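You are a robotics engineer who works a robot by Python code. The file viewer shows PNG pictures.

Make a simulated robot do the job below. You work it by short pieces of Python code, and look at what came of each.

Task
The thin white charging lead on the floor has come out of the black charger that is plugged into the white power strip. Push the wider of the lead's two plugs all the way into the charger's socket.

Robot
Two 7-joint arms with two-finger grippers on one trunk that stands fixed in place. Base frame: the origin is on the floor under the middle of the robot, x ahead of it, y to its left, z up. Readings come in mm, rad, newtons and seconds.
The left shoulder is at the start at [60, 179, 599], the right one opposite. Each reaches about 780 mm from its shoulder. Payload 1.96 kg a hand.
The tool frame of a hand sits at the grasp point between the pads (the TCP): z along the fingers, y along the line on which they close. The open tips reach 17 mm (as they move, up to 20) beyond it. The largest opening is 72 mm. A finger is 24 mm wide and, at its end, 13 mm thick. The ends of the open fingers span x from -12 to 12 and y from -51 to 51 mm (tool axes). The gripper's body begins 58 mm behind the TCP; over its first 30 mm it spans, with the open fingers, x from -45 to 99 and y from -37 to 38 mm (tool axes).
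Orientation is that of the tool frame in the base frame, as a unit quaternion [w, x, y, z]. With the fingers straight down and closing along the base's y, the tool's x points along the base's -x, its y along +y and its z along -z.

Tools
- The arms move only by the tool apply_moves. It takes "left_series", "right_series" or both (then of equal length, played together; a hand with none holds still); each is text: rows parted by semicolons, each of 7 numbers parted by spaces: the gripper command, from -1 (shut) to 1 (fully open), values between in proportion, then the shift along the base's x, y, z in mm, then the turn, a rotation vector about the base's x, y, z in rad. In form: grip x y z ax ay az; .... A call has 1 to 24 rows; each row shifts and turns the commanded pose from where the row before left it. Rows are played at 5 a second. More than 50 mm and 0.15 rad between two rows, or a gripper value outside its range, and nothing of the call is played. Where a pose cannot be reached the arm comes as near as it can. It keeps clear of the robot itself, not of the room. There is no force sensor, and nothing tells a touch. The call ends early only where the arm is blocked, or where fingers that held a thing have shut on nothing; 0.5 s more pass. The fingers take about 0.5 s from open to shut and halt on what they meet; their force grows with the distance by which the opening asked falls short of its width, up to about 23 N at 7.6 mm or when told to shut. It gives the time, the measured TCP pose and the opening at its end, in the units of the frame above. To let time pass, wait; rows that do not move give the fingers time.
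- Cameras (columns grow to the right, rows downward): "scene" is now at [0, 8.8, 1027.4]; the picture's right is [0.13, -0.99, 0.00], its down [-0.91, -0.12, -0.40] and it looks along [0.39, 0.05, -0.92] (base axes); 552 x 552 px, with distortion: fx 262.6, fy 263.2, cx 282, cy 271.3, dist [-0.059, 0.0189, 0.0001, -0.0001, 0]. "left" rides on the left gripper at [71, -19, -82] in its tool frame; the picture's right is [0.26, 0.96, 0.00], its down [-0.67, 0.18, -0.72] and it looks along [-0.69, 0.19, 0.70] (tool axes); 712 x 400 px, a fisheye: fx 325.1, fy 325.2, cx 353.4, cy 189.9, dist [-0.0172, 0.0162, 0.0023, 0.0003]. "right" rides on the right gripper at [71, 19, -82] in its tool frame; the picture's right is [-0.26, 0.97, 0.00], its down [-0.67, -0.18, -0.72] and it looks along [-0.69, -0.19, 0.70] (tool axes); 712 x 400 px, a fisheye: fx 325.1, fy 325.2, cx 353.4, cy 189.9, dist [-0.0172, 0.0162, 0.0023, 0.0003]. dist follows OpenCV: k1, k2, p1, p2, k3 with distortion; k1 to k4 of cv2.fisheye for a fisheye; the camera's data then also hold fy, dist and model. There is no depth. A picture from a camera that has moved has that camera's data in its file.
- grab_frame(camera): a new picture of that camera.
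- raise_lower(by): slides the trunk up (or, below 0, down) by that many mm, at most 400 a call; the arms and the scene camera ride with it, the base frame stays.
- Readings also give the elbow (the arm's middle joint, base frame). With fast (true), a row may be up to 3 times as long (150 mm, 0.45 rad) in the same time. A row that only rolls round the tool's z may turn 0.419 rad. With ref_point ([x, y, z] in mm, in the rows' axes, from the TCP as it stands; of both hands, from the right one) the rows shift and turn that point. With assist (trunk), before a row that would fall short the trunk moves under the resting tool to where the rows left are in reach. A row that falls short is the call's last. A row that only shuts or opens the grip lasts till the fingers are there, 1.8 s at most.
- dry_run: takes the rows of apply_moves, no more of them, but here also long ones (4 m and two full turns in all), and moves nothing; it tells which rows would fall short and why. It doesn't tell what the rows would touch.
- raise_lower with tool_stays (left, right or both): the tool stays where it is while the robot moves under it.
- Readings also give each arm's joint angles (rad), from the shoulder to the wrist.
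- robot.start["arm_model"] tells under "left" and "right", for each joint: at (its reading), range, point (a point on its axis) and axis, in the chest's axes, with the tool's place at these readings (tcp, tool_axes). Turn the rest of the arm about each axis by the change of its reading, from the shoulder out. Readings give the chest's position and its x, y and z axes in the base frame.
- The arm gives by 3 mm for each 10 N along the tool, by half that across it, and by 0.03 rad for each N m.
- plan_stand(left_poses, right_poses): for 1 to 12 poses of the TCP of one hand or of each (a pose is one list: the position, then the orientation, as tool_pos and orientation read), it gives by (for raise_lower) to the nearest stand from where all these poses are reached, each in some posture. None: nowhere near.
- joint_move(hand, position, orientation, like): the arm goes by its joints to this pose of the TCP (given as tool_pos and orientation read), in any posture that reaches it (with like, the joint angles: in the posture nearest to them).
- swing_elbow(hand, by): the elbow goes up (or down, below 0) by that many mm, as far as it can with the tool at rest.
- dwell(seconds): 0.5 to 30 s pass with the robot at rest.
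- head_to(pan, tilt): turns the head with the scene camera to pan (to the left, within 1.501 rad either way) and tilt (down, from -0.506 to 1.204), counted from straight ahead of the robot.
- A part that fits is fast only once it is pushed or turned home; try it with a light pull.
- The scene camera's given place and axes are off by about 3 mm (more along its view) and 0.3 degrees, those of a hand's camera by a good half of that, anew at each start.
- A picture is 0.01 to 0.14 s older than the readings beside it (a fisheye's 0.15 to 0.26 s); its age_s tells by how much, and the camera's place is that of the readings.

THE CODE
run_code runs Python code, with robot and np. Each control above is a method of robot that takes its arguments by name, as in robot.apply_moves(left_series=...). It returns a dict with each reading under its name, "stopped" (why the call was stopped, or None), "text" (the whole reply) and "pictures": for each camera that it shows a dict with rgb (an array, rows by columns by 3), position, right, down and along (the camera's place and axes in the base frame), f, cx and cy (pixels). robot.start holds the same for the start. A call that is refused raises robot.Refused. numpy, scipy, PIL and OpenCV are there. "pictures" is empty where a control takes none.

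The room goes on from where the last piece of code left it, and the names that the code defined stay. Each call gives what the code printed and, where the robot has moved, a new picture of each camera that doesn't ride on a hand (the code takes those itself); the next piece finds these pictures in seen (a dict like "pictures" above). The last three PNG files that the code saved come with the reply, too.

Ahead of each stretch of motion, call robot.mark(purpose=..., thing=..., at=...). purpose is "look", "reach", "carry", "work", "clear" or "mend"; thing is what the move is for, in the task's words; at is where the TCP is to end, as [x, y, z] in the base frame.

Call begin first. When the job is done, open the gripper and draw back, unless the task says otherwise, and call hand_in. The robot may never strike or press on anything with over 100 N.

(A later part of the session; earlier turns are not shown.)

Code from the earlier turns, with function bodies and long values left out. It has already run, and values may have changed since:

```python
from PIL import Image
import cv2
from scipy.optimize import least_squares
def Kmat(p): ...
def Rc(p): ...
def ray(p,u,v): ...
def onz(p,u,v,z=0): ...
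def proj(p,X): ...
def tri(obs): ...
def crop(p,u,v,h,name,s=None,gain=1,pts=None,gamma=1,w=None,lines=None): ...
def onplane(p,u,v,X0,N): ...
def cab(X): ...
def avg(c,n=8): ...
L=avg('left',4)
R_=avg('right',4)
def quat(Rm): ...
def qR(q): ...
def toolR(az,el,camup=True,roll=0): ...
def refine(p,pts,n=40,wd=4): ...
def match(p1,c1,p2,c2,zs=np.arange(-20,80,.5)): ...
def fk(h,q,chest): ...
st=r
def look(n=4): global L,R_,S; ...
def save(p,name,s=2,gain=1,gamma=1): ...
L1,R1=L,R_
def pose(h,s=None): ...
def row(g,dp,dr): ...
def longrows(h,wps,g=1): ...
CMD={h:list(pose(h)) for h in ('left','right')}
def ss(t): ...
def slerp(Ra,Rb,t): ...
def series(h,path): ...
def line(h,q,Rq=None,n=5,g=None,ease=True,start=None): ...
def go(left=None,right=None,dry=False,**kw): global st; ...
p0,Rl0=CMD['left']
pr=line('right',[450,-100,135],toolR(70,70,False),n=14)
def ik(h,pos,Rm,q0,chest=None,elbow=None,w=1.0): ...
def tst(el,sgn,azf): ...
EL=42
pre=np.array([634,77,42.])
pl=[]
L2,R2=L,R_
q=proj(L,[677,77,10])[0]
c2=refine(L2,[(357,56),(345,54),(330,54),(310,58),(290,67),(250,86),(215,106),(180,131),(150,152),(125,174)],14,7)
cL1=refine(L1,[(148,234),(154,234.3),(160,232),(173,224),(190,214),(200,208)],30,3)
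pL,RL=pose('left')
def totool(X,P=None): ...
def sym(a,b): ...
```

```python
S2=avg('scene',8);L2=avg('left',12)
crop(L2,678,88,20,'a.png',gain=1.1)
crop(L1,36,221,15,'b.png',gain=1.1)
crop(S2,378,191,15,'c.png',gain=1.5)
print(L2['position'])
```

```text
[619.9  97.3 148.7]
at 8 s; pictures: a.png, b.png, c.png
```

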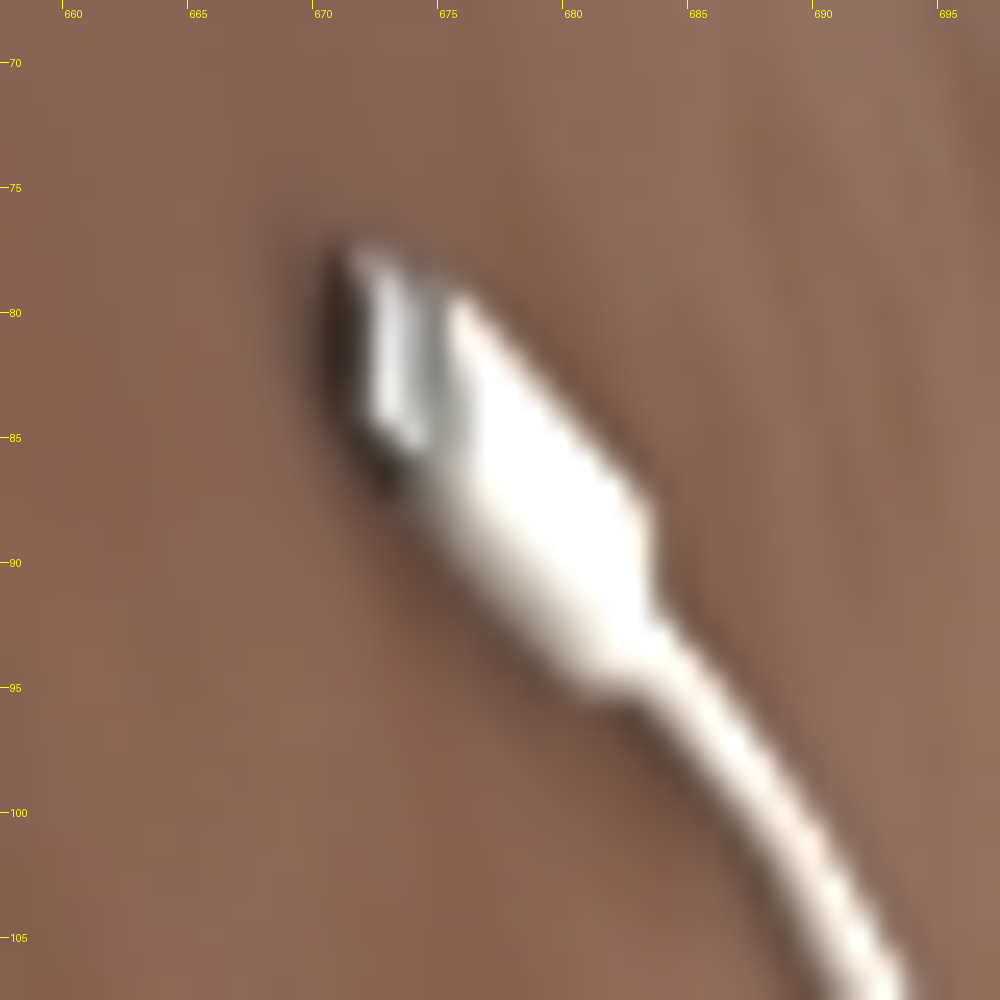

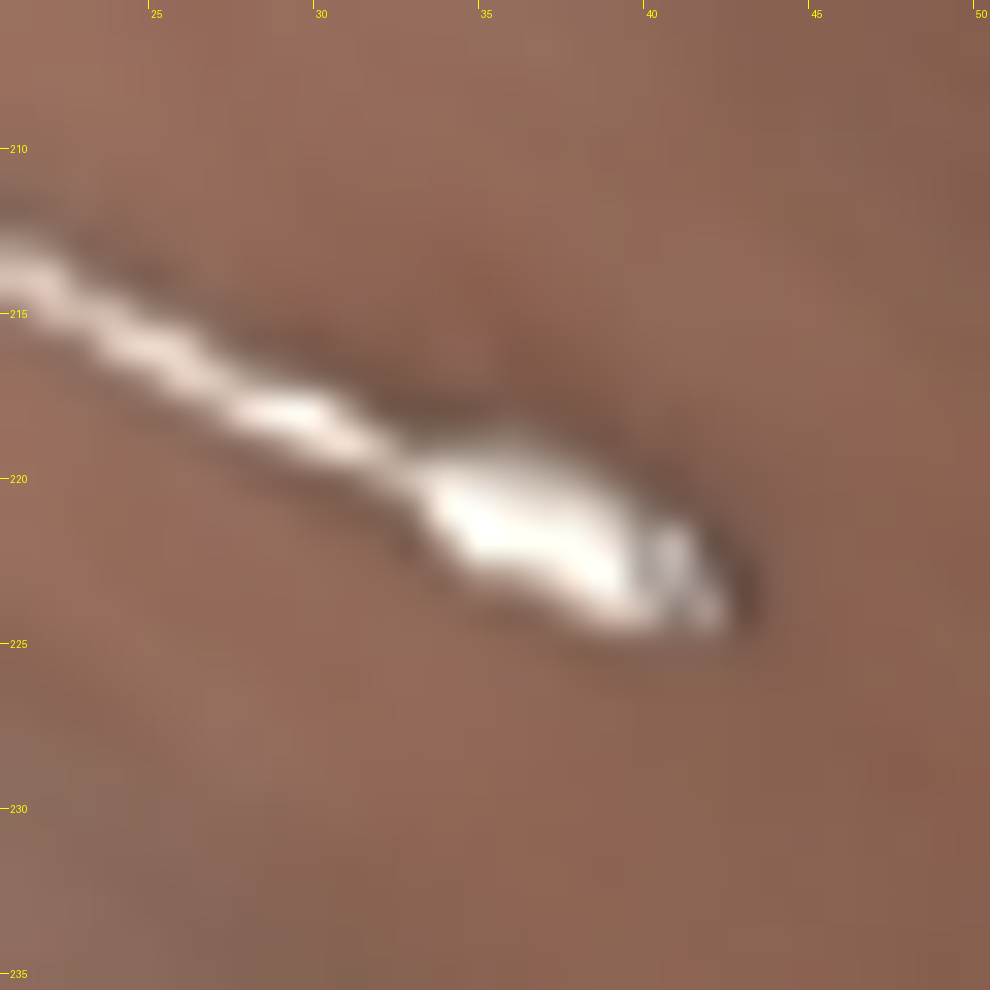

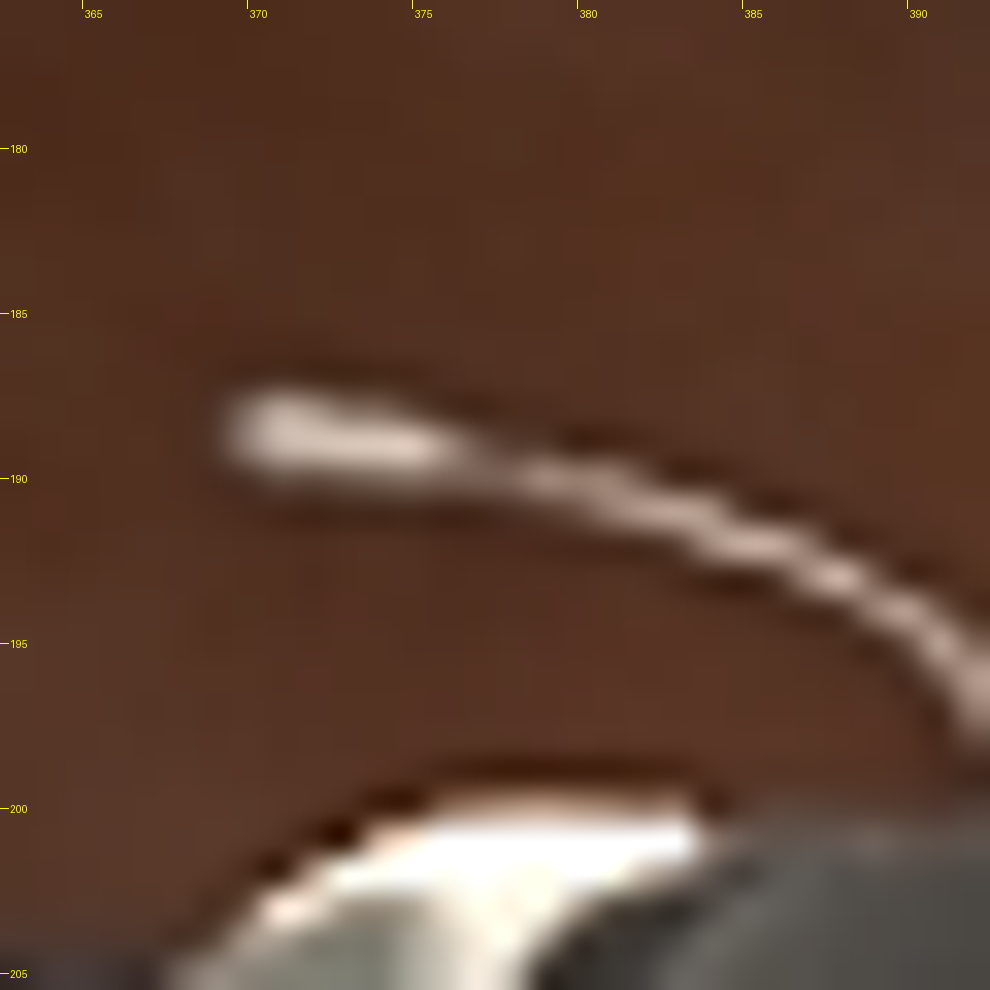

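```python
for uv,z in [((675.6,79),6),((676.3,87),6),((683.7,87.7),6),((683.3,95),6),((672.5,78),4.3),((672.5,84.3),4.3)]: print(uv,onz(L2,*uv,z))
crop(L2,355,72,28,'a.png',gain=1.1,gamma=.8)
```

```text
(675.6, 79) [ 814.849 -264.088    6.   ]
(676.3, 87) [ 804.442 -262.907    6.   ]
(683.7, 87.7) [ 814.284 -288.648    6.   ]
(683.3, 95) [ 803.093 -283.887    6.   ]
(672.5, 78) [ 814.104 -258.511    4.3  ]
(672.5, 84.3) [ 805.181 -255.816    4.3  ]
at 8 s; pictures: a.png
```

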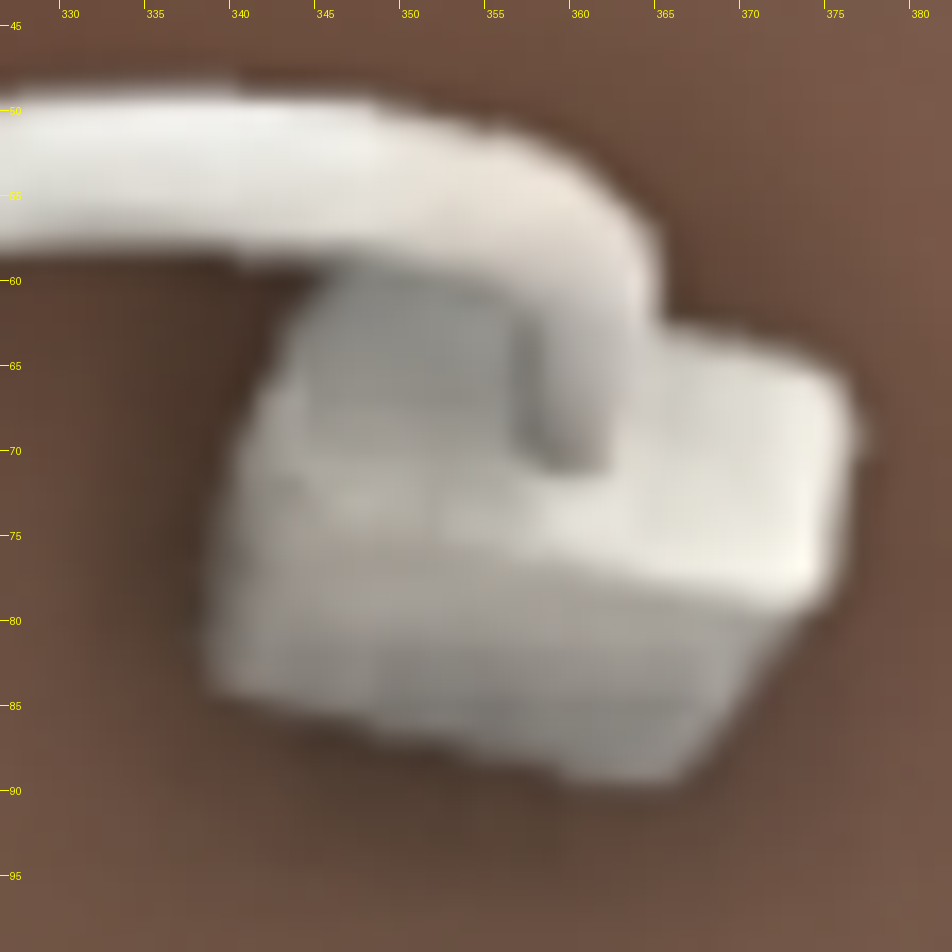

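```python
OFF=np.array([.9,.5,.7])
def gw(w): return w/36-1
Rg=toolR(0,EL)
robot.mark(purpose='reach',thing='wider plug of the white charging lead',at=[674,76.5,22])
pth=[(np.array(q)+OFF,Rg,gw(23)) for q in [(636,76.5,37),(641,76.5,31),(647,76.5,26),(653,76.5,23.5),(658,76.5,23),(661,76.5,23)]]
go(pth)
look();L3,R3=L,R_
crop(L,360,140,100,'a.png',gain=1.3,gamma=.8)
crop(R_,290,190,40,'b.png',gain=2,gamma=.8)
print(proj(L,[[678.5,70.8,14],[677.6,85.5,14],[677.8,71.5,0]]))
```

```text
time: 9.9
left_tool_pos: [661.9, 76.1, 23.7]
left_orientation: [-0.001, 0.914, 0.0, 0.406]
left_width: 23.1
left_joint angles: [-0.604, 1.874, -0.841, 0.817, -0.367, -0.161, -1.646]
left_elbow: [280.8, 58.2, 351.5]
right_tool_pos: [450.9, -100.0, 136.2]
right_orientation: [0.144, -0.563, 0.807, 0.102]
right_width: 72.1
right_joint angles: [0.456, 1.009, 0.546, 1.915, -0.459, 0.244, -0.934]
right_elbow: [286.9, -270.8, 576.4]
left joints allow a turn about the tool's z of: [0.524, -5.76]
trunk travel left (down, up): [0.0, 990.0]
chest position: [1.0, -0.7, 455.1]
chest axes: [[1.0, 0.0, -0.0025], [0.0, 1.0, 0.0006], [0.0025, -0.0006, 1.0]]
head pan, tilt: [0.131, 1.162]
left err [ 0.  -0.9  0. ] [0.002 0.002 0.001]
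[[368.949 131.75 ]
 [330.489 125.804]
 [359.051 139.546]]
at 10 s; pictures: scene, a.png, b.png
```

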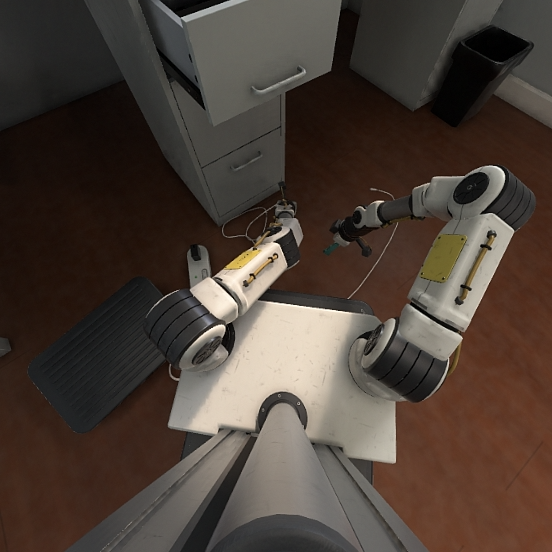

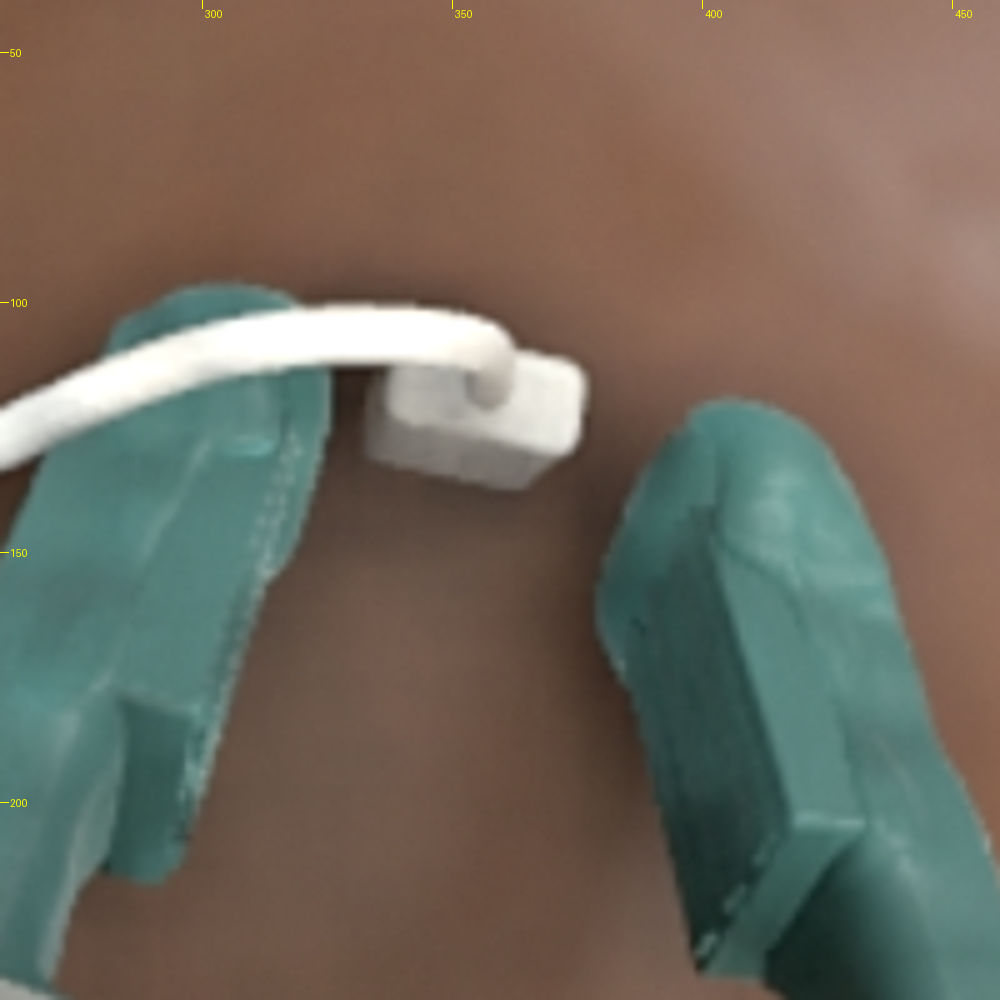

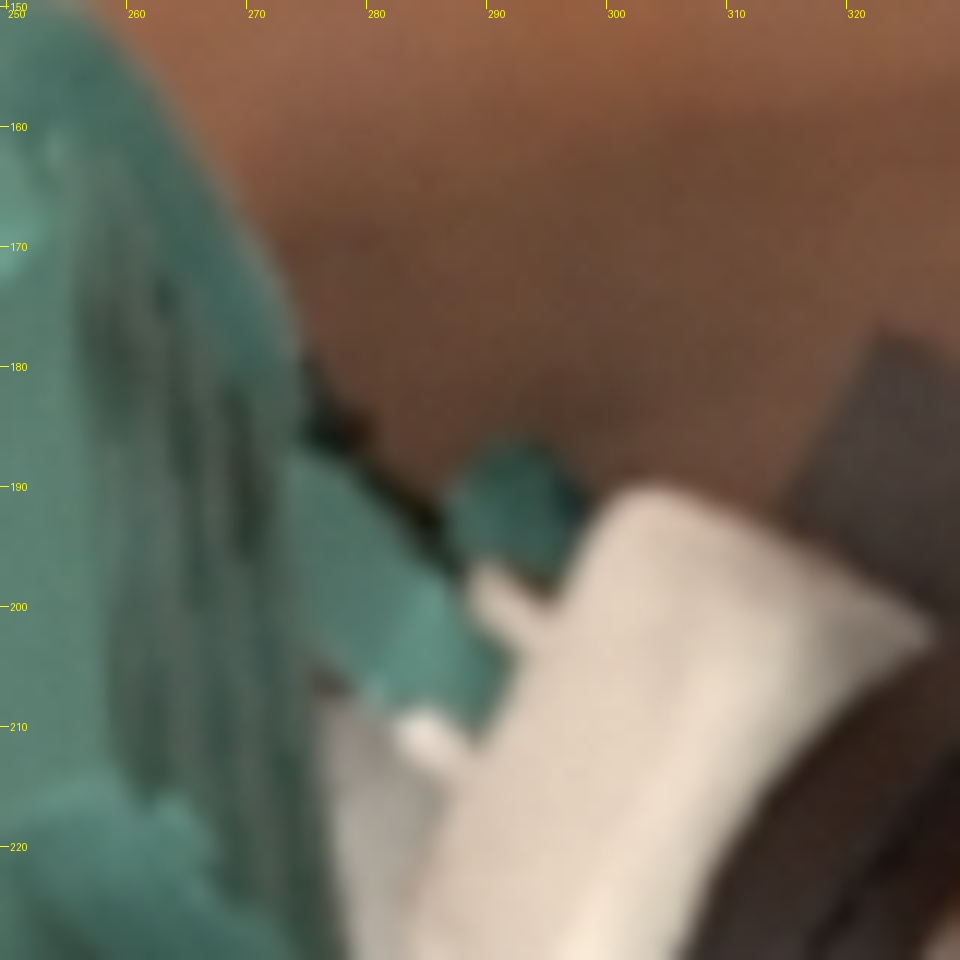

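```python
for uv,z in [((375,130),14),((337,123),14),((377.5,112),14),((332.5,130.5),0),((364,138),0)]: print(uv,onz(L3,*uv,z),totool(onz(L3,*uv,z)))
print(tri([(L3,375,130),(L2,375,79.5)]),tri([(L3,332.5,130.5),(L2,339,84)]),tri([(L3,364,138),(L2,366,90)]))
def ortho(p,x0,x1,y0,y1,z,res=0.25):
    xs=np.arange(x1,x0,-res);ys=np.arange(y1,y0,-res)
    X,Y=np.meshgrid(xs,ys,indexing='ij');q=proj(p,np.c_[X.ravel(),Y.ravel(),np.full(X.size,z)])
    return cv2.remap(p['rgb'].astype(np.float32),q[:,0].reshape(X.shape).astype(np.float32),q[:,1].reshape(X.shape).astype(np.float32),cv2.INTER_CUBIC)
a=ortho(L2,560,780,30,250,1);b=ortho(L3,560,780,30,250,1)
Image.fromarray(np.clip(np.dstack([a[:,:,1],b[:,:,1],b[:,:,1]])*1.4,0,255).astype(np.uint8)).save('a.png')
print(totool(L3['position']),RL.T@Rc(L2),pose('left')[1].T@Rc(L3),totool(L2['position'],(pL,RL)))
```

```text
(375, 130) [679.696  68.587  14.   ] [ 4.739  7.545 19.694]
(337, 123) [679.168  83.299  14.   ] [ 4.373 -7.168 19.329]
(377.5, 112) [686.967  68.79   14.   ] [ 9.614  7.348 25.089]
(332.5, 130.5) [679.228  83.142   0.   ] [-5.974 -6.985 28.759]
(364, 138) [678.902  69.519   0.   ] [-6.182  6.638 28.492]
(array([680.405,  68.904,  10.309]), [np.float64(1.138249178113173), np.float64(1.1382491781131667)]) (array([681.192,  83.362,  -8.866]), [np.float64(1.0249235860063695), np.float64(1.024923586006415)]) (array([679.651,  69.773,  -4.096]), [np.float64(1.041757247703618), np.float64(1.041757247703603)])
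[ 71.108 -19.207 -81.747] [[ 0.263 -0.675 -0.689]
 [ 0.965  0.185  0.188]
 [ 0.001 -0.714  0.7  ]] [[ 0.26  -0.677 -0.689]
 [ 0.966  0.18   0.188]
 [-0.003 -0.714  0.7  ]] [ 70.803 -20.863 -81.813]
at 10 s; pictures: a.png
```

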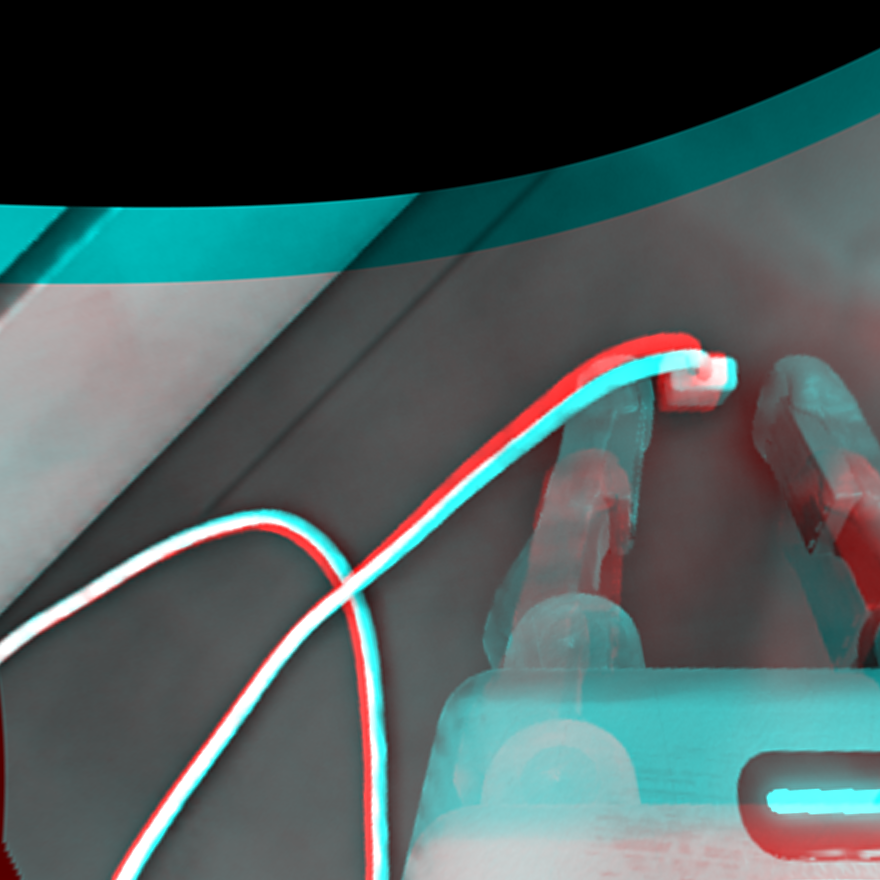

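```python
def toolcam(p,h):
    q=dict(p);s=1 if h=='left' else -1
    M=np.array([[0.26*s,0.9655,0],[-0.674,0.182*s,-0.716],[-0.691,0.187*s,0.698]]).T
    U,_,V=np.linalg.svd(M);M=U@V
    q['position']=np.array([71,-19.*s,-82]);q['right'],q['down'],q['along']=M.T;return q
go(line('left',CMD['left'][0]+[12,0,-1.8],n=5))
look();L4=L
crop(L,360,140,100,'a.png',gain=1.3,gamma=.8)
print(proj(L,[[679.7,68.6,14],[679.2,83.3,14],[678.9,69.5,0]]))
```

```text
time: 11.3
left_tool_pos: [674.3, 77.3, 22.1]
left_orientation: [-0.001, 0.914, 0.0, 0.406]
left_width: 23.1
left_joint angles: [-0.503, 1.89, -0.763, 0.667, -0.468, -0.082, -1.665]
left_elbow: [288.3, 81.0, 348.0]
right_tool_pos: [450.9, -100.0, 136.2]
right_orientation: [0.144, -0.563, 0.807, 0.102]
right_width: 72.1
right_joint angles: [0.456, 1.009, 0.546, 1.915, -0.459, 0.243, -0.934]
right_elbow: [286.9, -270.8, 576.4]
left joints allow a turn about the tool's z of: [1.047, -6.283]
trunk travel left (down, up): [0.0, 990.0]
chest position: [1.1, -0.6, 455.1]
chest axes: [[1.0, 0.0, -0.0026], [0.0, 1.0, 0.0005], [0.0026, -0.0005, 1.0]]
head pan, tilt: [0.131, 1.162]
left err [0.4 0.3 0.2] [0.002 0.002 0.001]
[[377.568 160.503]
 [338.628 153.778]
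 [366.081 165.658]]
at 11 s; pictures: scene, a.png
```

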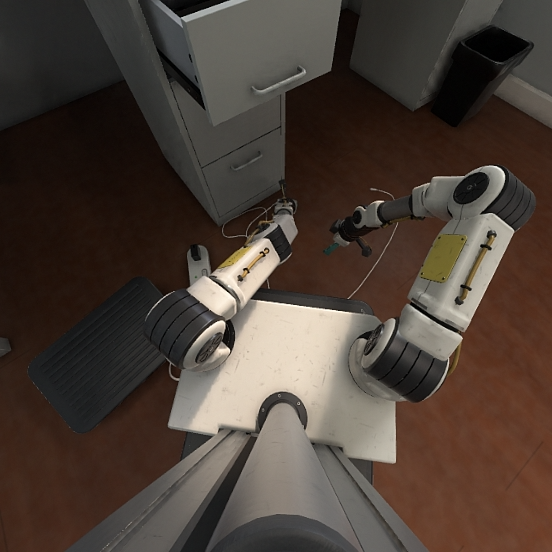

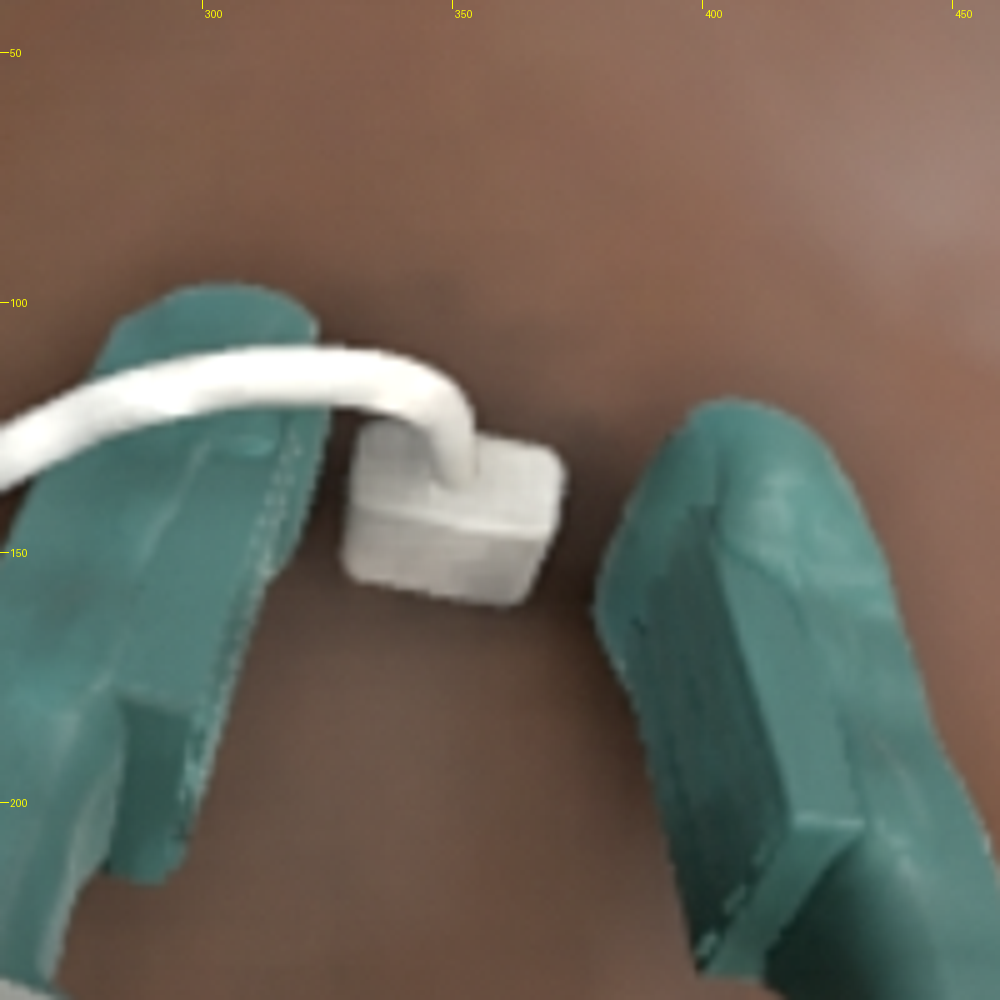

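```python
go([(CMD['left'][0],CMD['left'][1],-1)])
look();L5=L
crop(L,355,135,60,'a.png',gain=1.3,gamma=.8)
```

```text
time: 12.1
left_tool_pos: [672.6, 77.5, 21.0]
left_orientation: [0.001, 0.914, 0.0, 0.406]
left_width: 15.1
left_joint angles: [-0.506, 1.888, -0.766, 0.677, -0.463, -0.093, -1.662]
left_elbow: [287.9, 79.0, 348.0]
right_tool_pos: [450.9, -100.0, 136.2]
right_orientation: [0.144, -0.563, 0.807, 0.102]
right_width: 72.1
right_joint angles: [0.456, 1.009, 0.546, 1.915, -0.459, 0.243, -0.934]
right_elbow: [286.9, -270.8, 576.4]
left joints allow a turn about the tool's z of: [1.047, -6.283]
trunk travel left (down, up): [0.0, 990.0]
chest position: [1.1, -0.6, 455.1]
chest axes: [[1.0, 0.0, -0.0025], [0.0, 1.0, 0.0005], [0.0025, -0.0005, 1.0]]
head pan, tilt: [0.131, 1.162]
left err [-1.3  0.5 -0.9] [-0.002  0.002 -0.001]
at 12 s; pictures: scene, a.png
```

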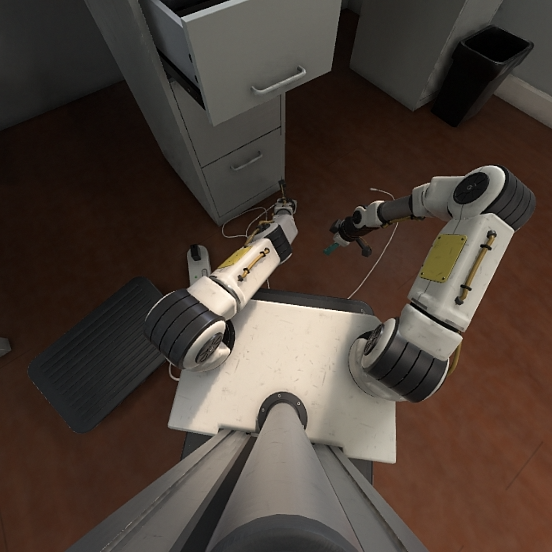

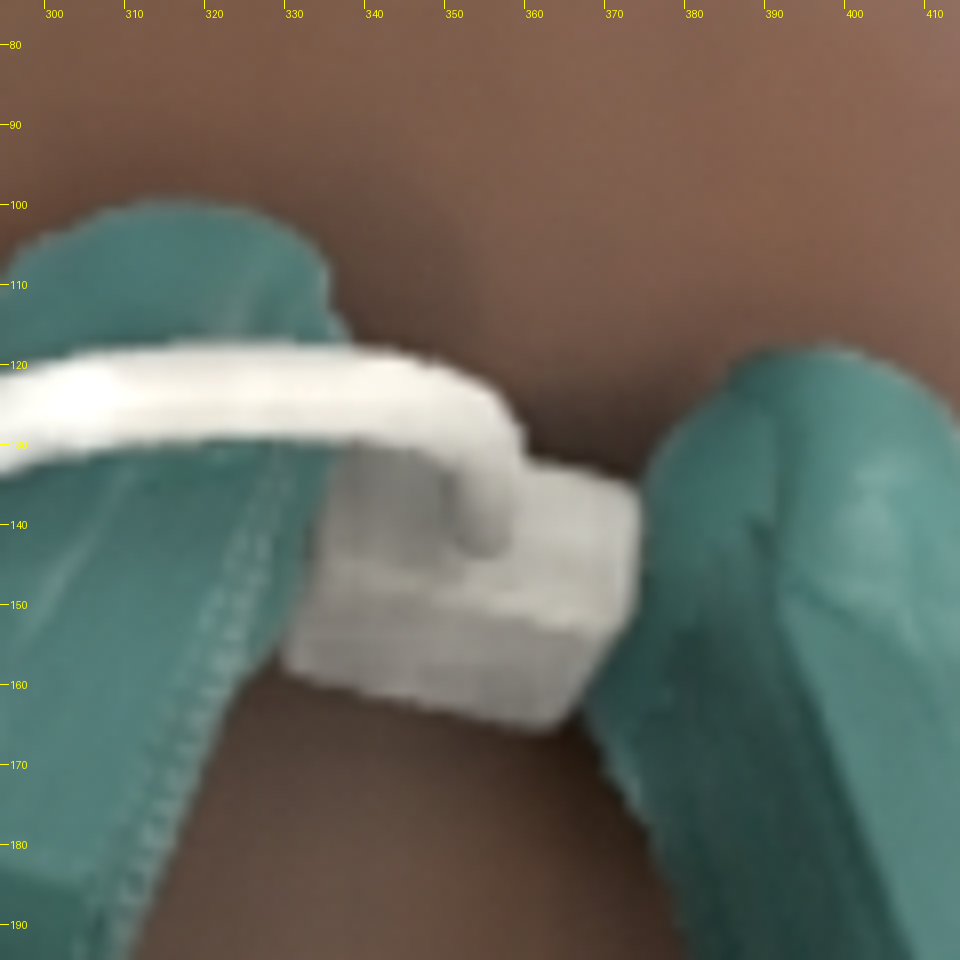

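```python
robot.mark(purpose='carry',thing='wider plug of the white charging lead',at=[630,82,85])
c=CMD['left'][0]
go([(c+d,Rg,-1) for d in [(0,0,3),(0,0,9),(-1,0,18),(-5,0,30),(-14,1,43),(-28,3,55),(-44,5,63)]])
look();L6,R6=L,R_
crop(L,355,135,60,'a.png',gain=1.3,gamma=.8)
p,Rm=pose('left');q=proj(R_,p+Rm@[-6,0,17])[0];print(q,R_['position'])
crop(R_,q[0],q[1],30,'b.png',gain=1.6,gamma=.8)
save(L,'c.png')
```

```text
time: 14.0
left_tool_pos: [629.9, 82.1, 85.9]
left_orientation: [0.001, 0.914, 0.0, 0.406]
left_width: 15.1
left_joint angles: [-0.805, 1.618, -0.826, 1.33, -0.319, -0.361, -1.733]
left_elbow: [263.8, 4.6, 418.4]
right_tool_pos: [450.9, -100.0, 136.2]
right_orientation: [0.144, -0.563, 0.807, 0.102]
right_width: 72.1
right_joint angles: [0.457, 1.005, 0.548, 1.916, -0.459, 0.246, -0.934]
right_elbow: [286.0, -268.8, 573.5]
left joints allow a turn about the tool's z of: [0.873, -6.283]
trunk travel left (down, up): [0.0, 990.0]
chest position: [0.6, 0.8, 454.8]
chest axes: [[1.0, 0.0, -0.0024], [0.0, 1.0, 0.0007], [0.0024, -0.0007, 1.0]]
head pan, tilt: [0.131, 1.162]
left err [0.  0.1 1. ] [-0.002  0.002 -0.001]
[302.089 230.059] [ 399.4 -181.9  187. ]
at 14 s; pictures: scene, a.png, b.png, c.png
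```

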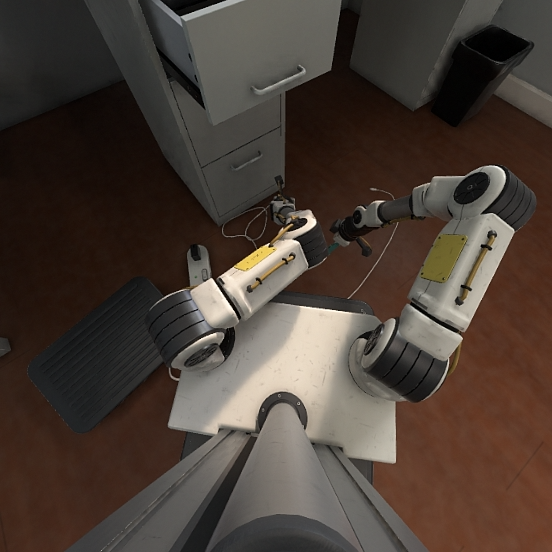

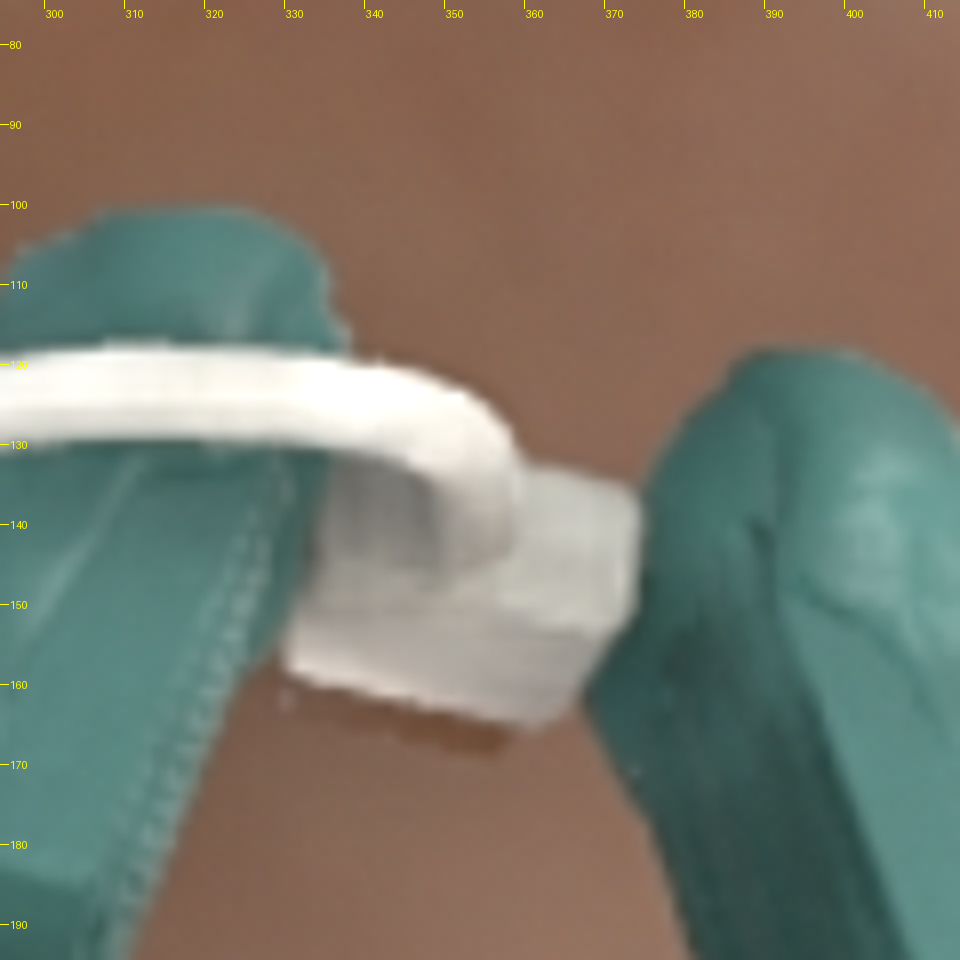

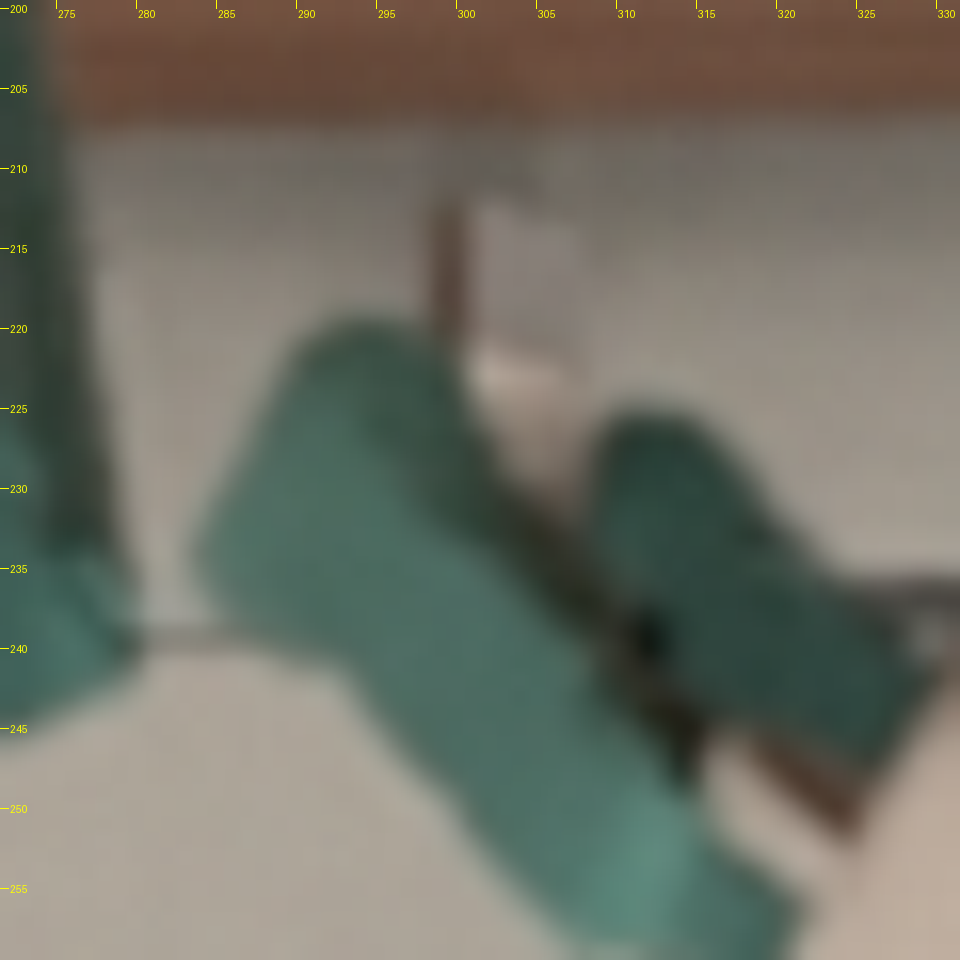

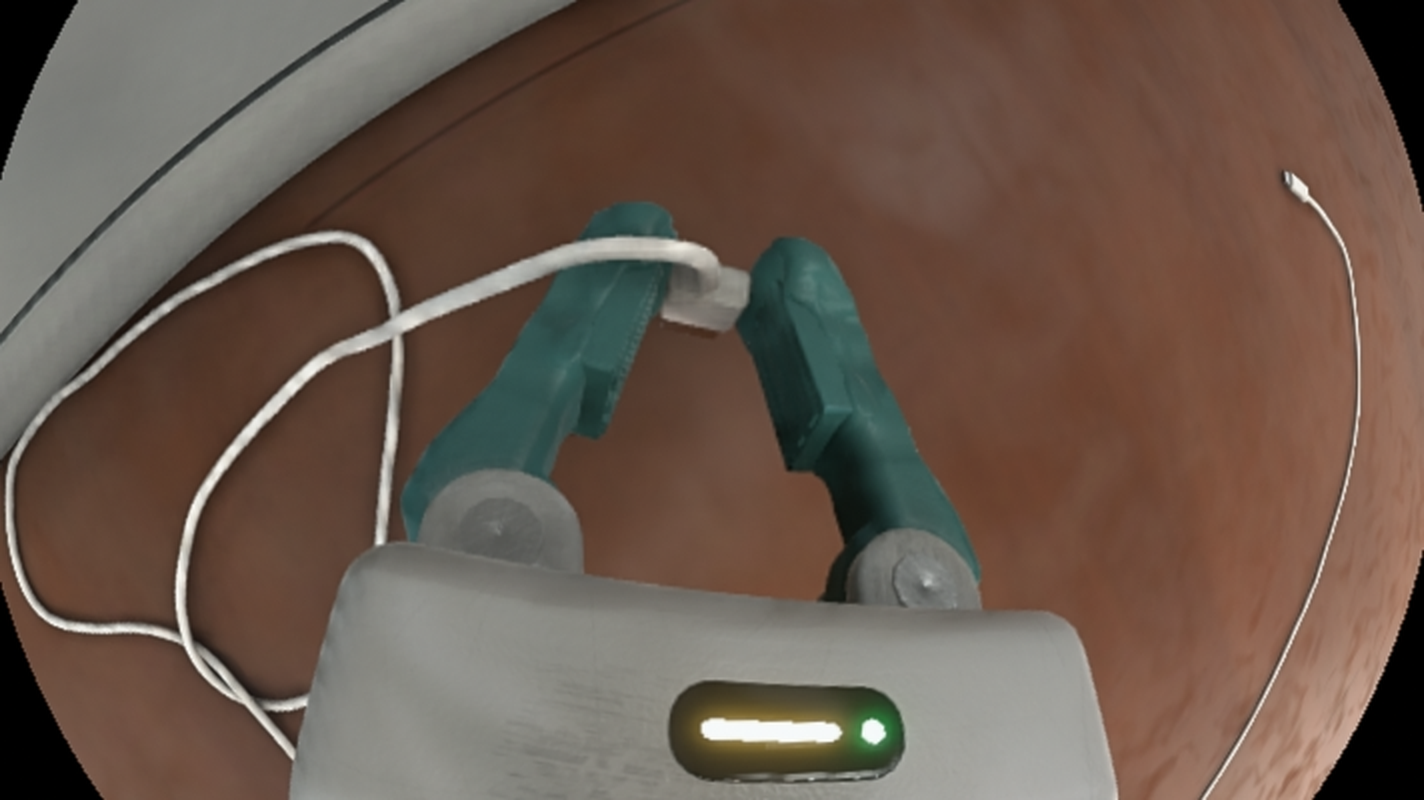

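```python
from scipy.interpolate import CubicSpline
def curve(pts,ts):
    pts=np.array(pts,float);s=np.r_[0,np.cumsum(np.linalg.norm(np.diff(pts,axis=0),axis=1))];return CubicSpline(s/s[-1],pts,bc_type='natural')(ts)
def fdir(az): return np.array([np.cos(np.radians(az)),np.sin(np.radians(az)),0])
SOCK=np.array([404,386.5,62.]);AZ=-69.4
hov=SOCK-8*fdir(AZ)+[0,0,50]
ts=ss(np.arange(1,21)/20)
pts=curve([CMD['left'][0],(530,160,122),(445,290,128),hov],ts)
pl=[(q,toolR(AZ*t,EL),-1) for q,t in zip(pts,ts)]
Rv=toolR(80,52,False)
camv=SOCK-180*fdir(68)+[0,0,25]
pv=camv-Rv@[71,19,-82];print(pv,[pv+Rv@np.array(c) for c in [(0,51,17),(0,-51,17),(-12,0,17),(12,0,17),(99,0,-58),(99,0,-88)]])
pr=[(CMD['right'][0],CMD['right'][1],1)]*8+line('right',pv,Rv,n=16)
go(pl,pr,dry=True)
q=np.array(st['left_joint angles'])
for a,b,_ in pl:
    q,e,el=ik('left',a,b,q)
    print(q,round(e,1),el,cab(el))
```

```text
[373.764 321.124  66.095] [array([325.356, 340.287,  52.699]), array([425.807, 322.575,  52.699]), array([377.224, 340.743,  60.087]), array([373.939, 322.118,  45.311]), array([354.017, 209.13 ,  50.849]), array([350.809, 190.941,  74.49 ])]
left_series 24 30.36542935642439 0.09054
right_series 24 40.42313570221885 0.03348526989588108
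every row is in reach
[-0.806  1.625 -0.829  1.333 -0.316 -0.372 -1.737] 0.0 [263.616   2.992 417.143] [ 45.919 428.685 417.143]
[-0.821  1.617 -0.84   1.387 -0.313 -0.428 -1.752] 0.0 [261.248  -0.236 419.639] [ 46.536 432.641 419.639]
[-0.841  1.606 -0.854  1.466 -0.311 -0.515 -1.776] 0.0 [258.118  -4.34  423.067] [ 47.236 437.755 423.067]
[-0.861  1.594 -0.87   1.559 -0.313 -0.626 -1.809] 0.0 [255.099  -8.147 426.655] [ 47.803 442.581 426.655]
[-0.873  1.585 -0.887  1.657 -0.321 -0.755 -1.851] 0.0 [253.123 -10.606 429.527] [ 48.151 445.715 429.527]
[-0.875  1.583 -0.907  1.752 -0.335 -0.899 -1.899] 0.0 [253.111 -10.775 430.71 ] [ 48.263 445.843 430.71 ]
[-0.862  1.59  -0.929  1.834 -0.358 -1.054 -1.955] 0.0 [255.865  -7.713 429.196] [ 48.037 441.731 429.196]
[-0.829  1.612 -0.955  1.897 -0.388 -1.215 -2.017] 0.0 [261.861  -0.372 424.084] [ 47.065 432.303 424.084]
[-0.775  1.649 -0.987  1.932 -0.425 -1.377 -2.084] 0.0 [270.739  12.12  415.026] [ 44.476 417.198 415.026]
[-0.703  1.7   -1.024  1.938 -0.465 -1.532 -2.155] 0.0 [281.027  29.887 402.618] [ 39.145 397.371 402.618]
[-0.615  1.76  -1.067  1.914 -0.507 -1.672 -2.227] 0.0 [290.814  52.301 388.108] [ 30.167 374.621 388.108]
[-0.519  1.823 -1.116  1.865 -0.547 -1.793 -2.299] 0.0 [298.459  78.008 373.075] [ 17.343 351.065 373.075]
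[-0.419  1.885 -1.169  1.794 -0.583 -1.89  -2.367] 0.0 [303.099 105.25  359.026] [  1.313 328.556 359.026]
[-0.318  1.939 -1.225  1.711 -0.615 -1.964 -2.43 ] 0.0 [304.727 132.297 347.052] [-16.704 308.318 347.052]
[-0.215  1.965 -1.266  1.621 -0.669 -2.007 -2.501] 0.0 [305.984 158.768 341.908] [-34.577 288.75  341.908]
[-0.108  1.941 -1.268  1.533 -0.777 -2.007 -2.592] 0.0 [309.369 184.811 347.892] [-50.643 267.977 347.892]
[-0.024  1.933 -1.277  1.452 -0.85  -2.007 -2.65 ] 0.0 [308.946 205.841 350.188] [-65.844 253.438 350.188]
[ 0.038  1.932 -1.287  1.386 -0.898 -2.007 -2.687] 0.0 [307.017 221.477 350.828] [-78.286 243.773 350.828]
[ 0.078  1.933 -1.295  1.342 -0.925 -2.007 -2.707] 0.0 [305.135 231.281 350.857] [-86.561 238.189 350.857]
[ 0.091  1.933 -1.298  1.326 -0.934 -2.007 -2.714] 0.0 [304.359 234.692 350.808] [-89.525 236.332 350.808]
at 14 s; pictures: scene
```

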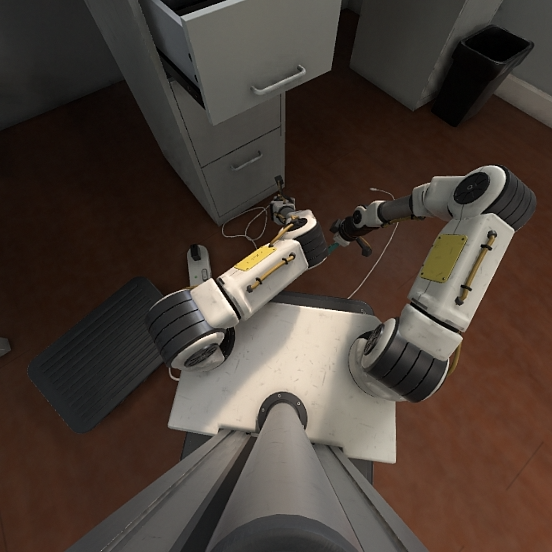

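```python
robot.mark(purpose='carry',thing='wider plug of the white charging lead',at=hov.round().tolist())
go(pl,pr)
look(8);L7,R7=L,R_
crop(L,355,150,70,'a.png',gain=1.5,gamma=.6)
q=proj(R_,SOCK+[0,0,15])[0];print(q,R_['position'])
crop(R_,q[0],q[1],60,'b.png',gain=1.5,gamma=.7)
save(R_,'c.png')
```

```text
time: 19.1
left_tool_pos: [401.0, 395.7, 111.3]
left_orientation: [0.235, 0.751, -0.52, 0.332]
left_width: 15.1
left_joint angles: [0.15, 1.789, -1.136, 1.323, -1.159, -1.89, -2.786]
left_elbow: [312.3, 250.0, 385.8]
right_tool_pos: [374.4, 322.1, 67.2]
right_orientation: [0.247, -0.61, 0.724, 0.209]
right_width: 72.1
right_joint angles: [-0.621, 1.552, 0.525, 1.037, -0.269, 0.103, -0.63]
right_elbow: [272.1, -7.5, 431.9]
left joints allow a turn about the tool's z of: [0.175, -5.76]
right joints allow a turn about the tool's z of: [4.887, -3.142]
trunk travel left (down, up): [0.0, 990.0]
chest position: [-0.2, 1.9, 455.6]
chest axes: [[1.0, 0.0, -0.002], [0.0, 1.0, -0.0019], [0.002, 0.0019, 1.0]]
head pan, tilt: [0.131, 1.162]
left err [-0.185  1.712 -0.7  ] [-0.003  0.007 -0.003]
right err [0.636 0.976 1.105] [-0.004  0.002  0.004]
[349.668 212.335] [337.1 221.1  88.1]
at 19 s; pictures: scene, a.png, b.png, c.png
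```

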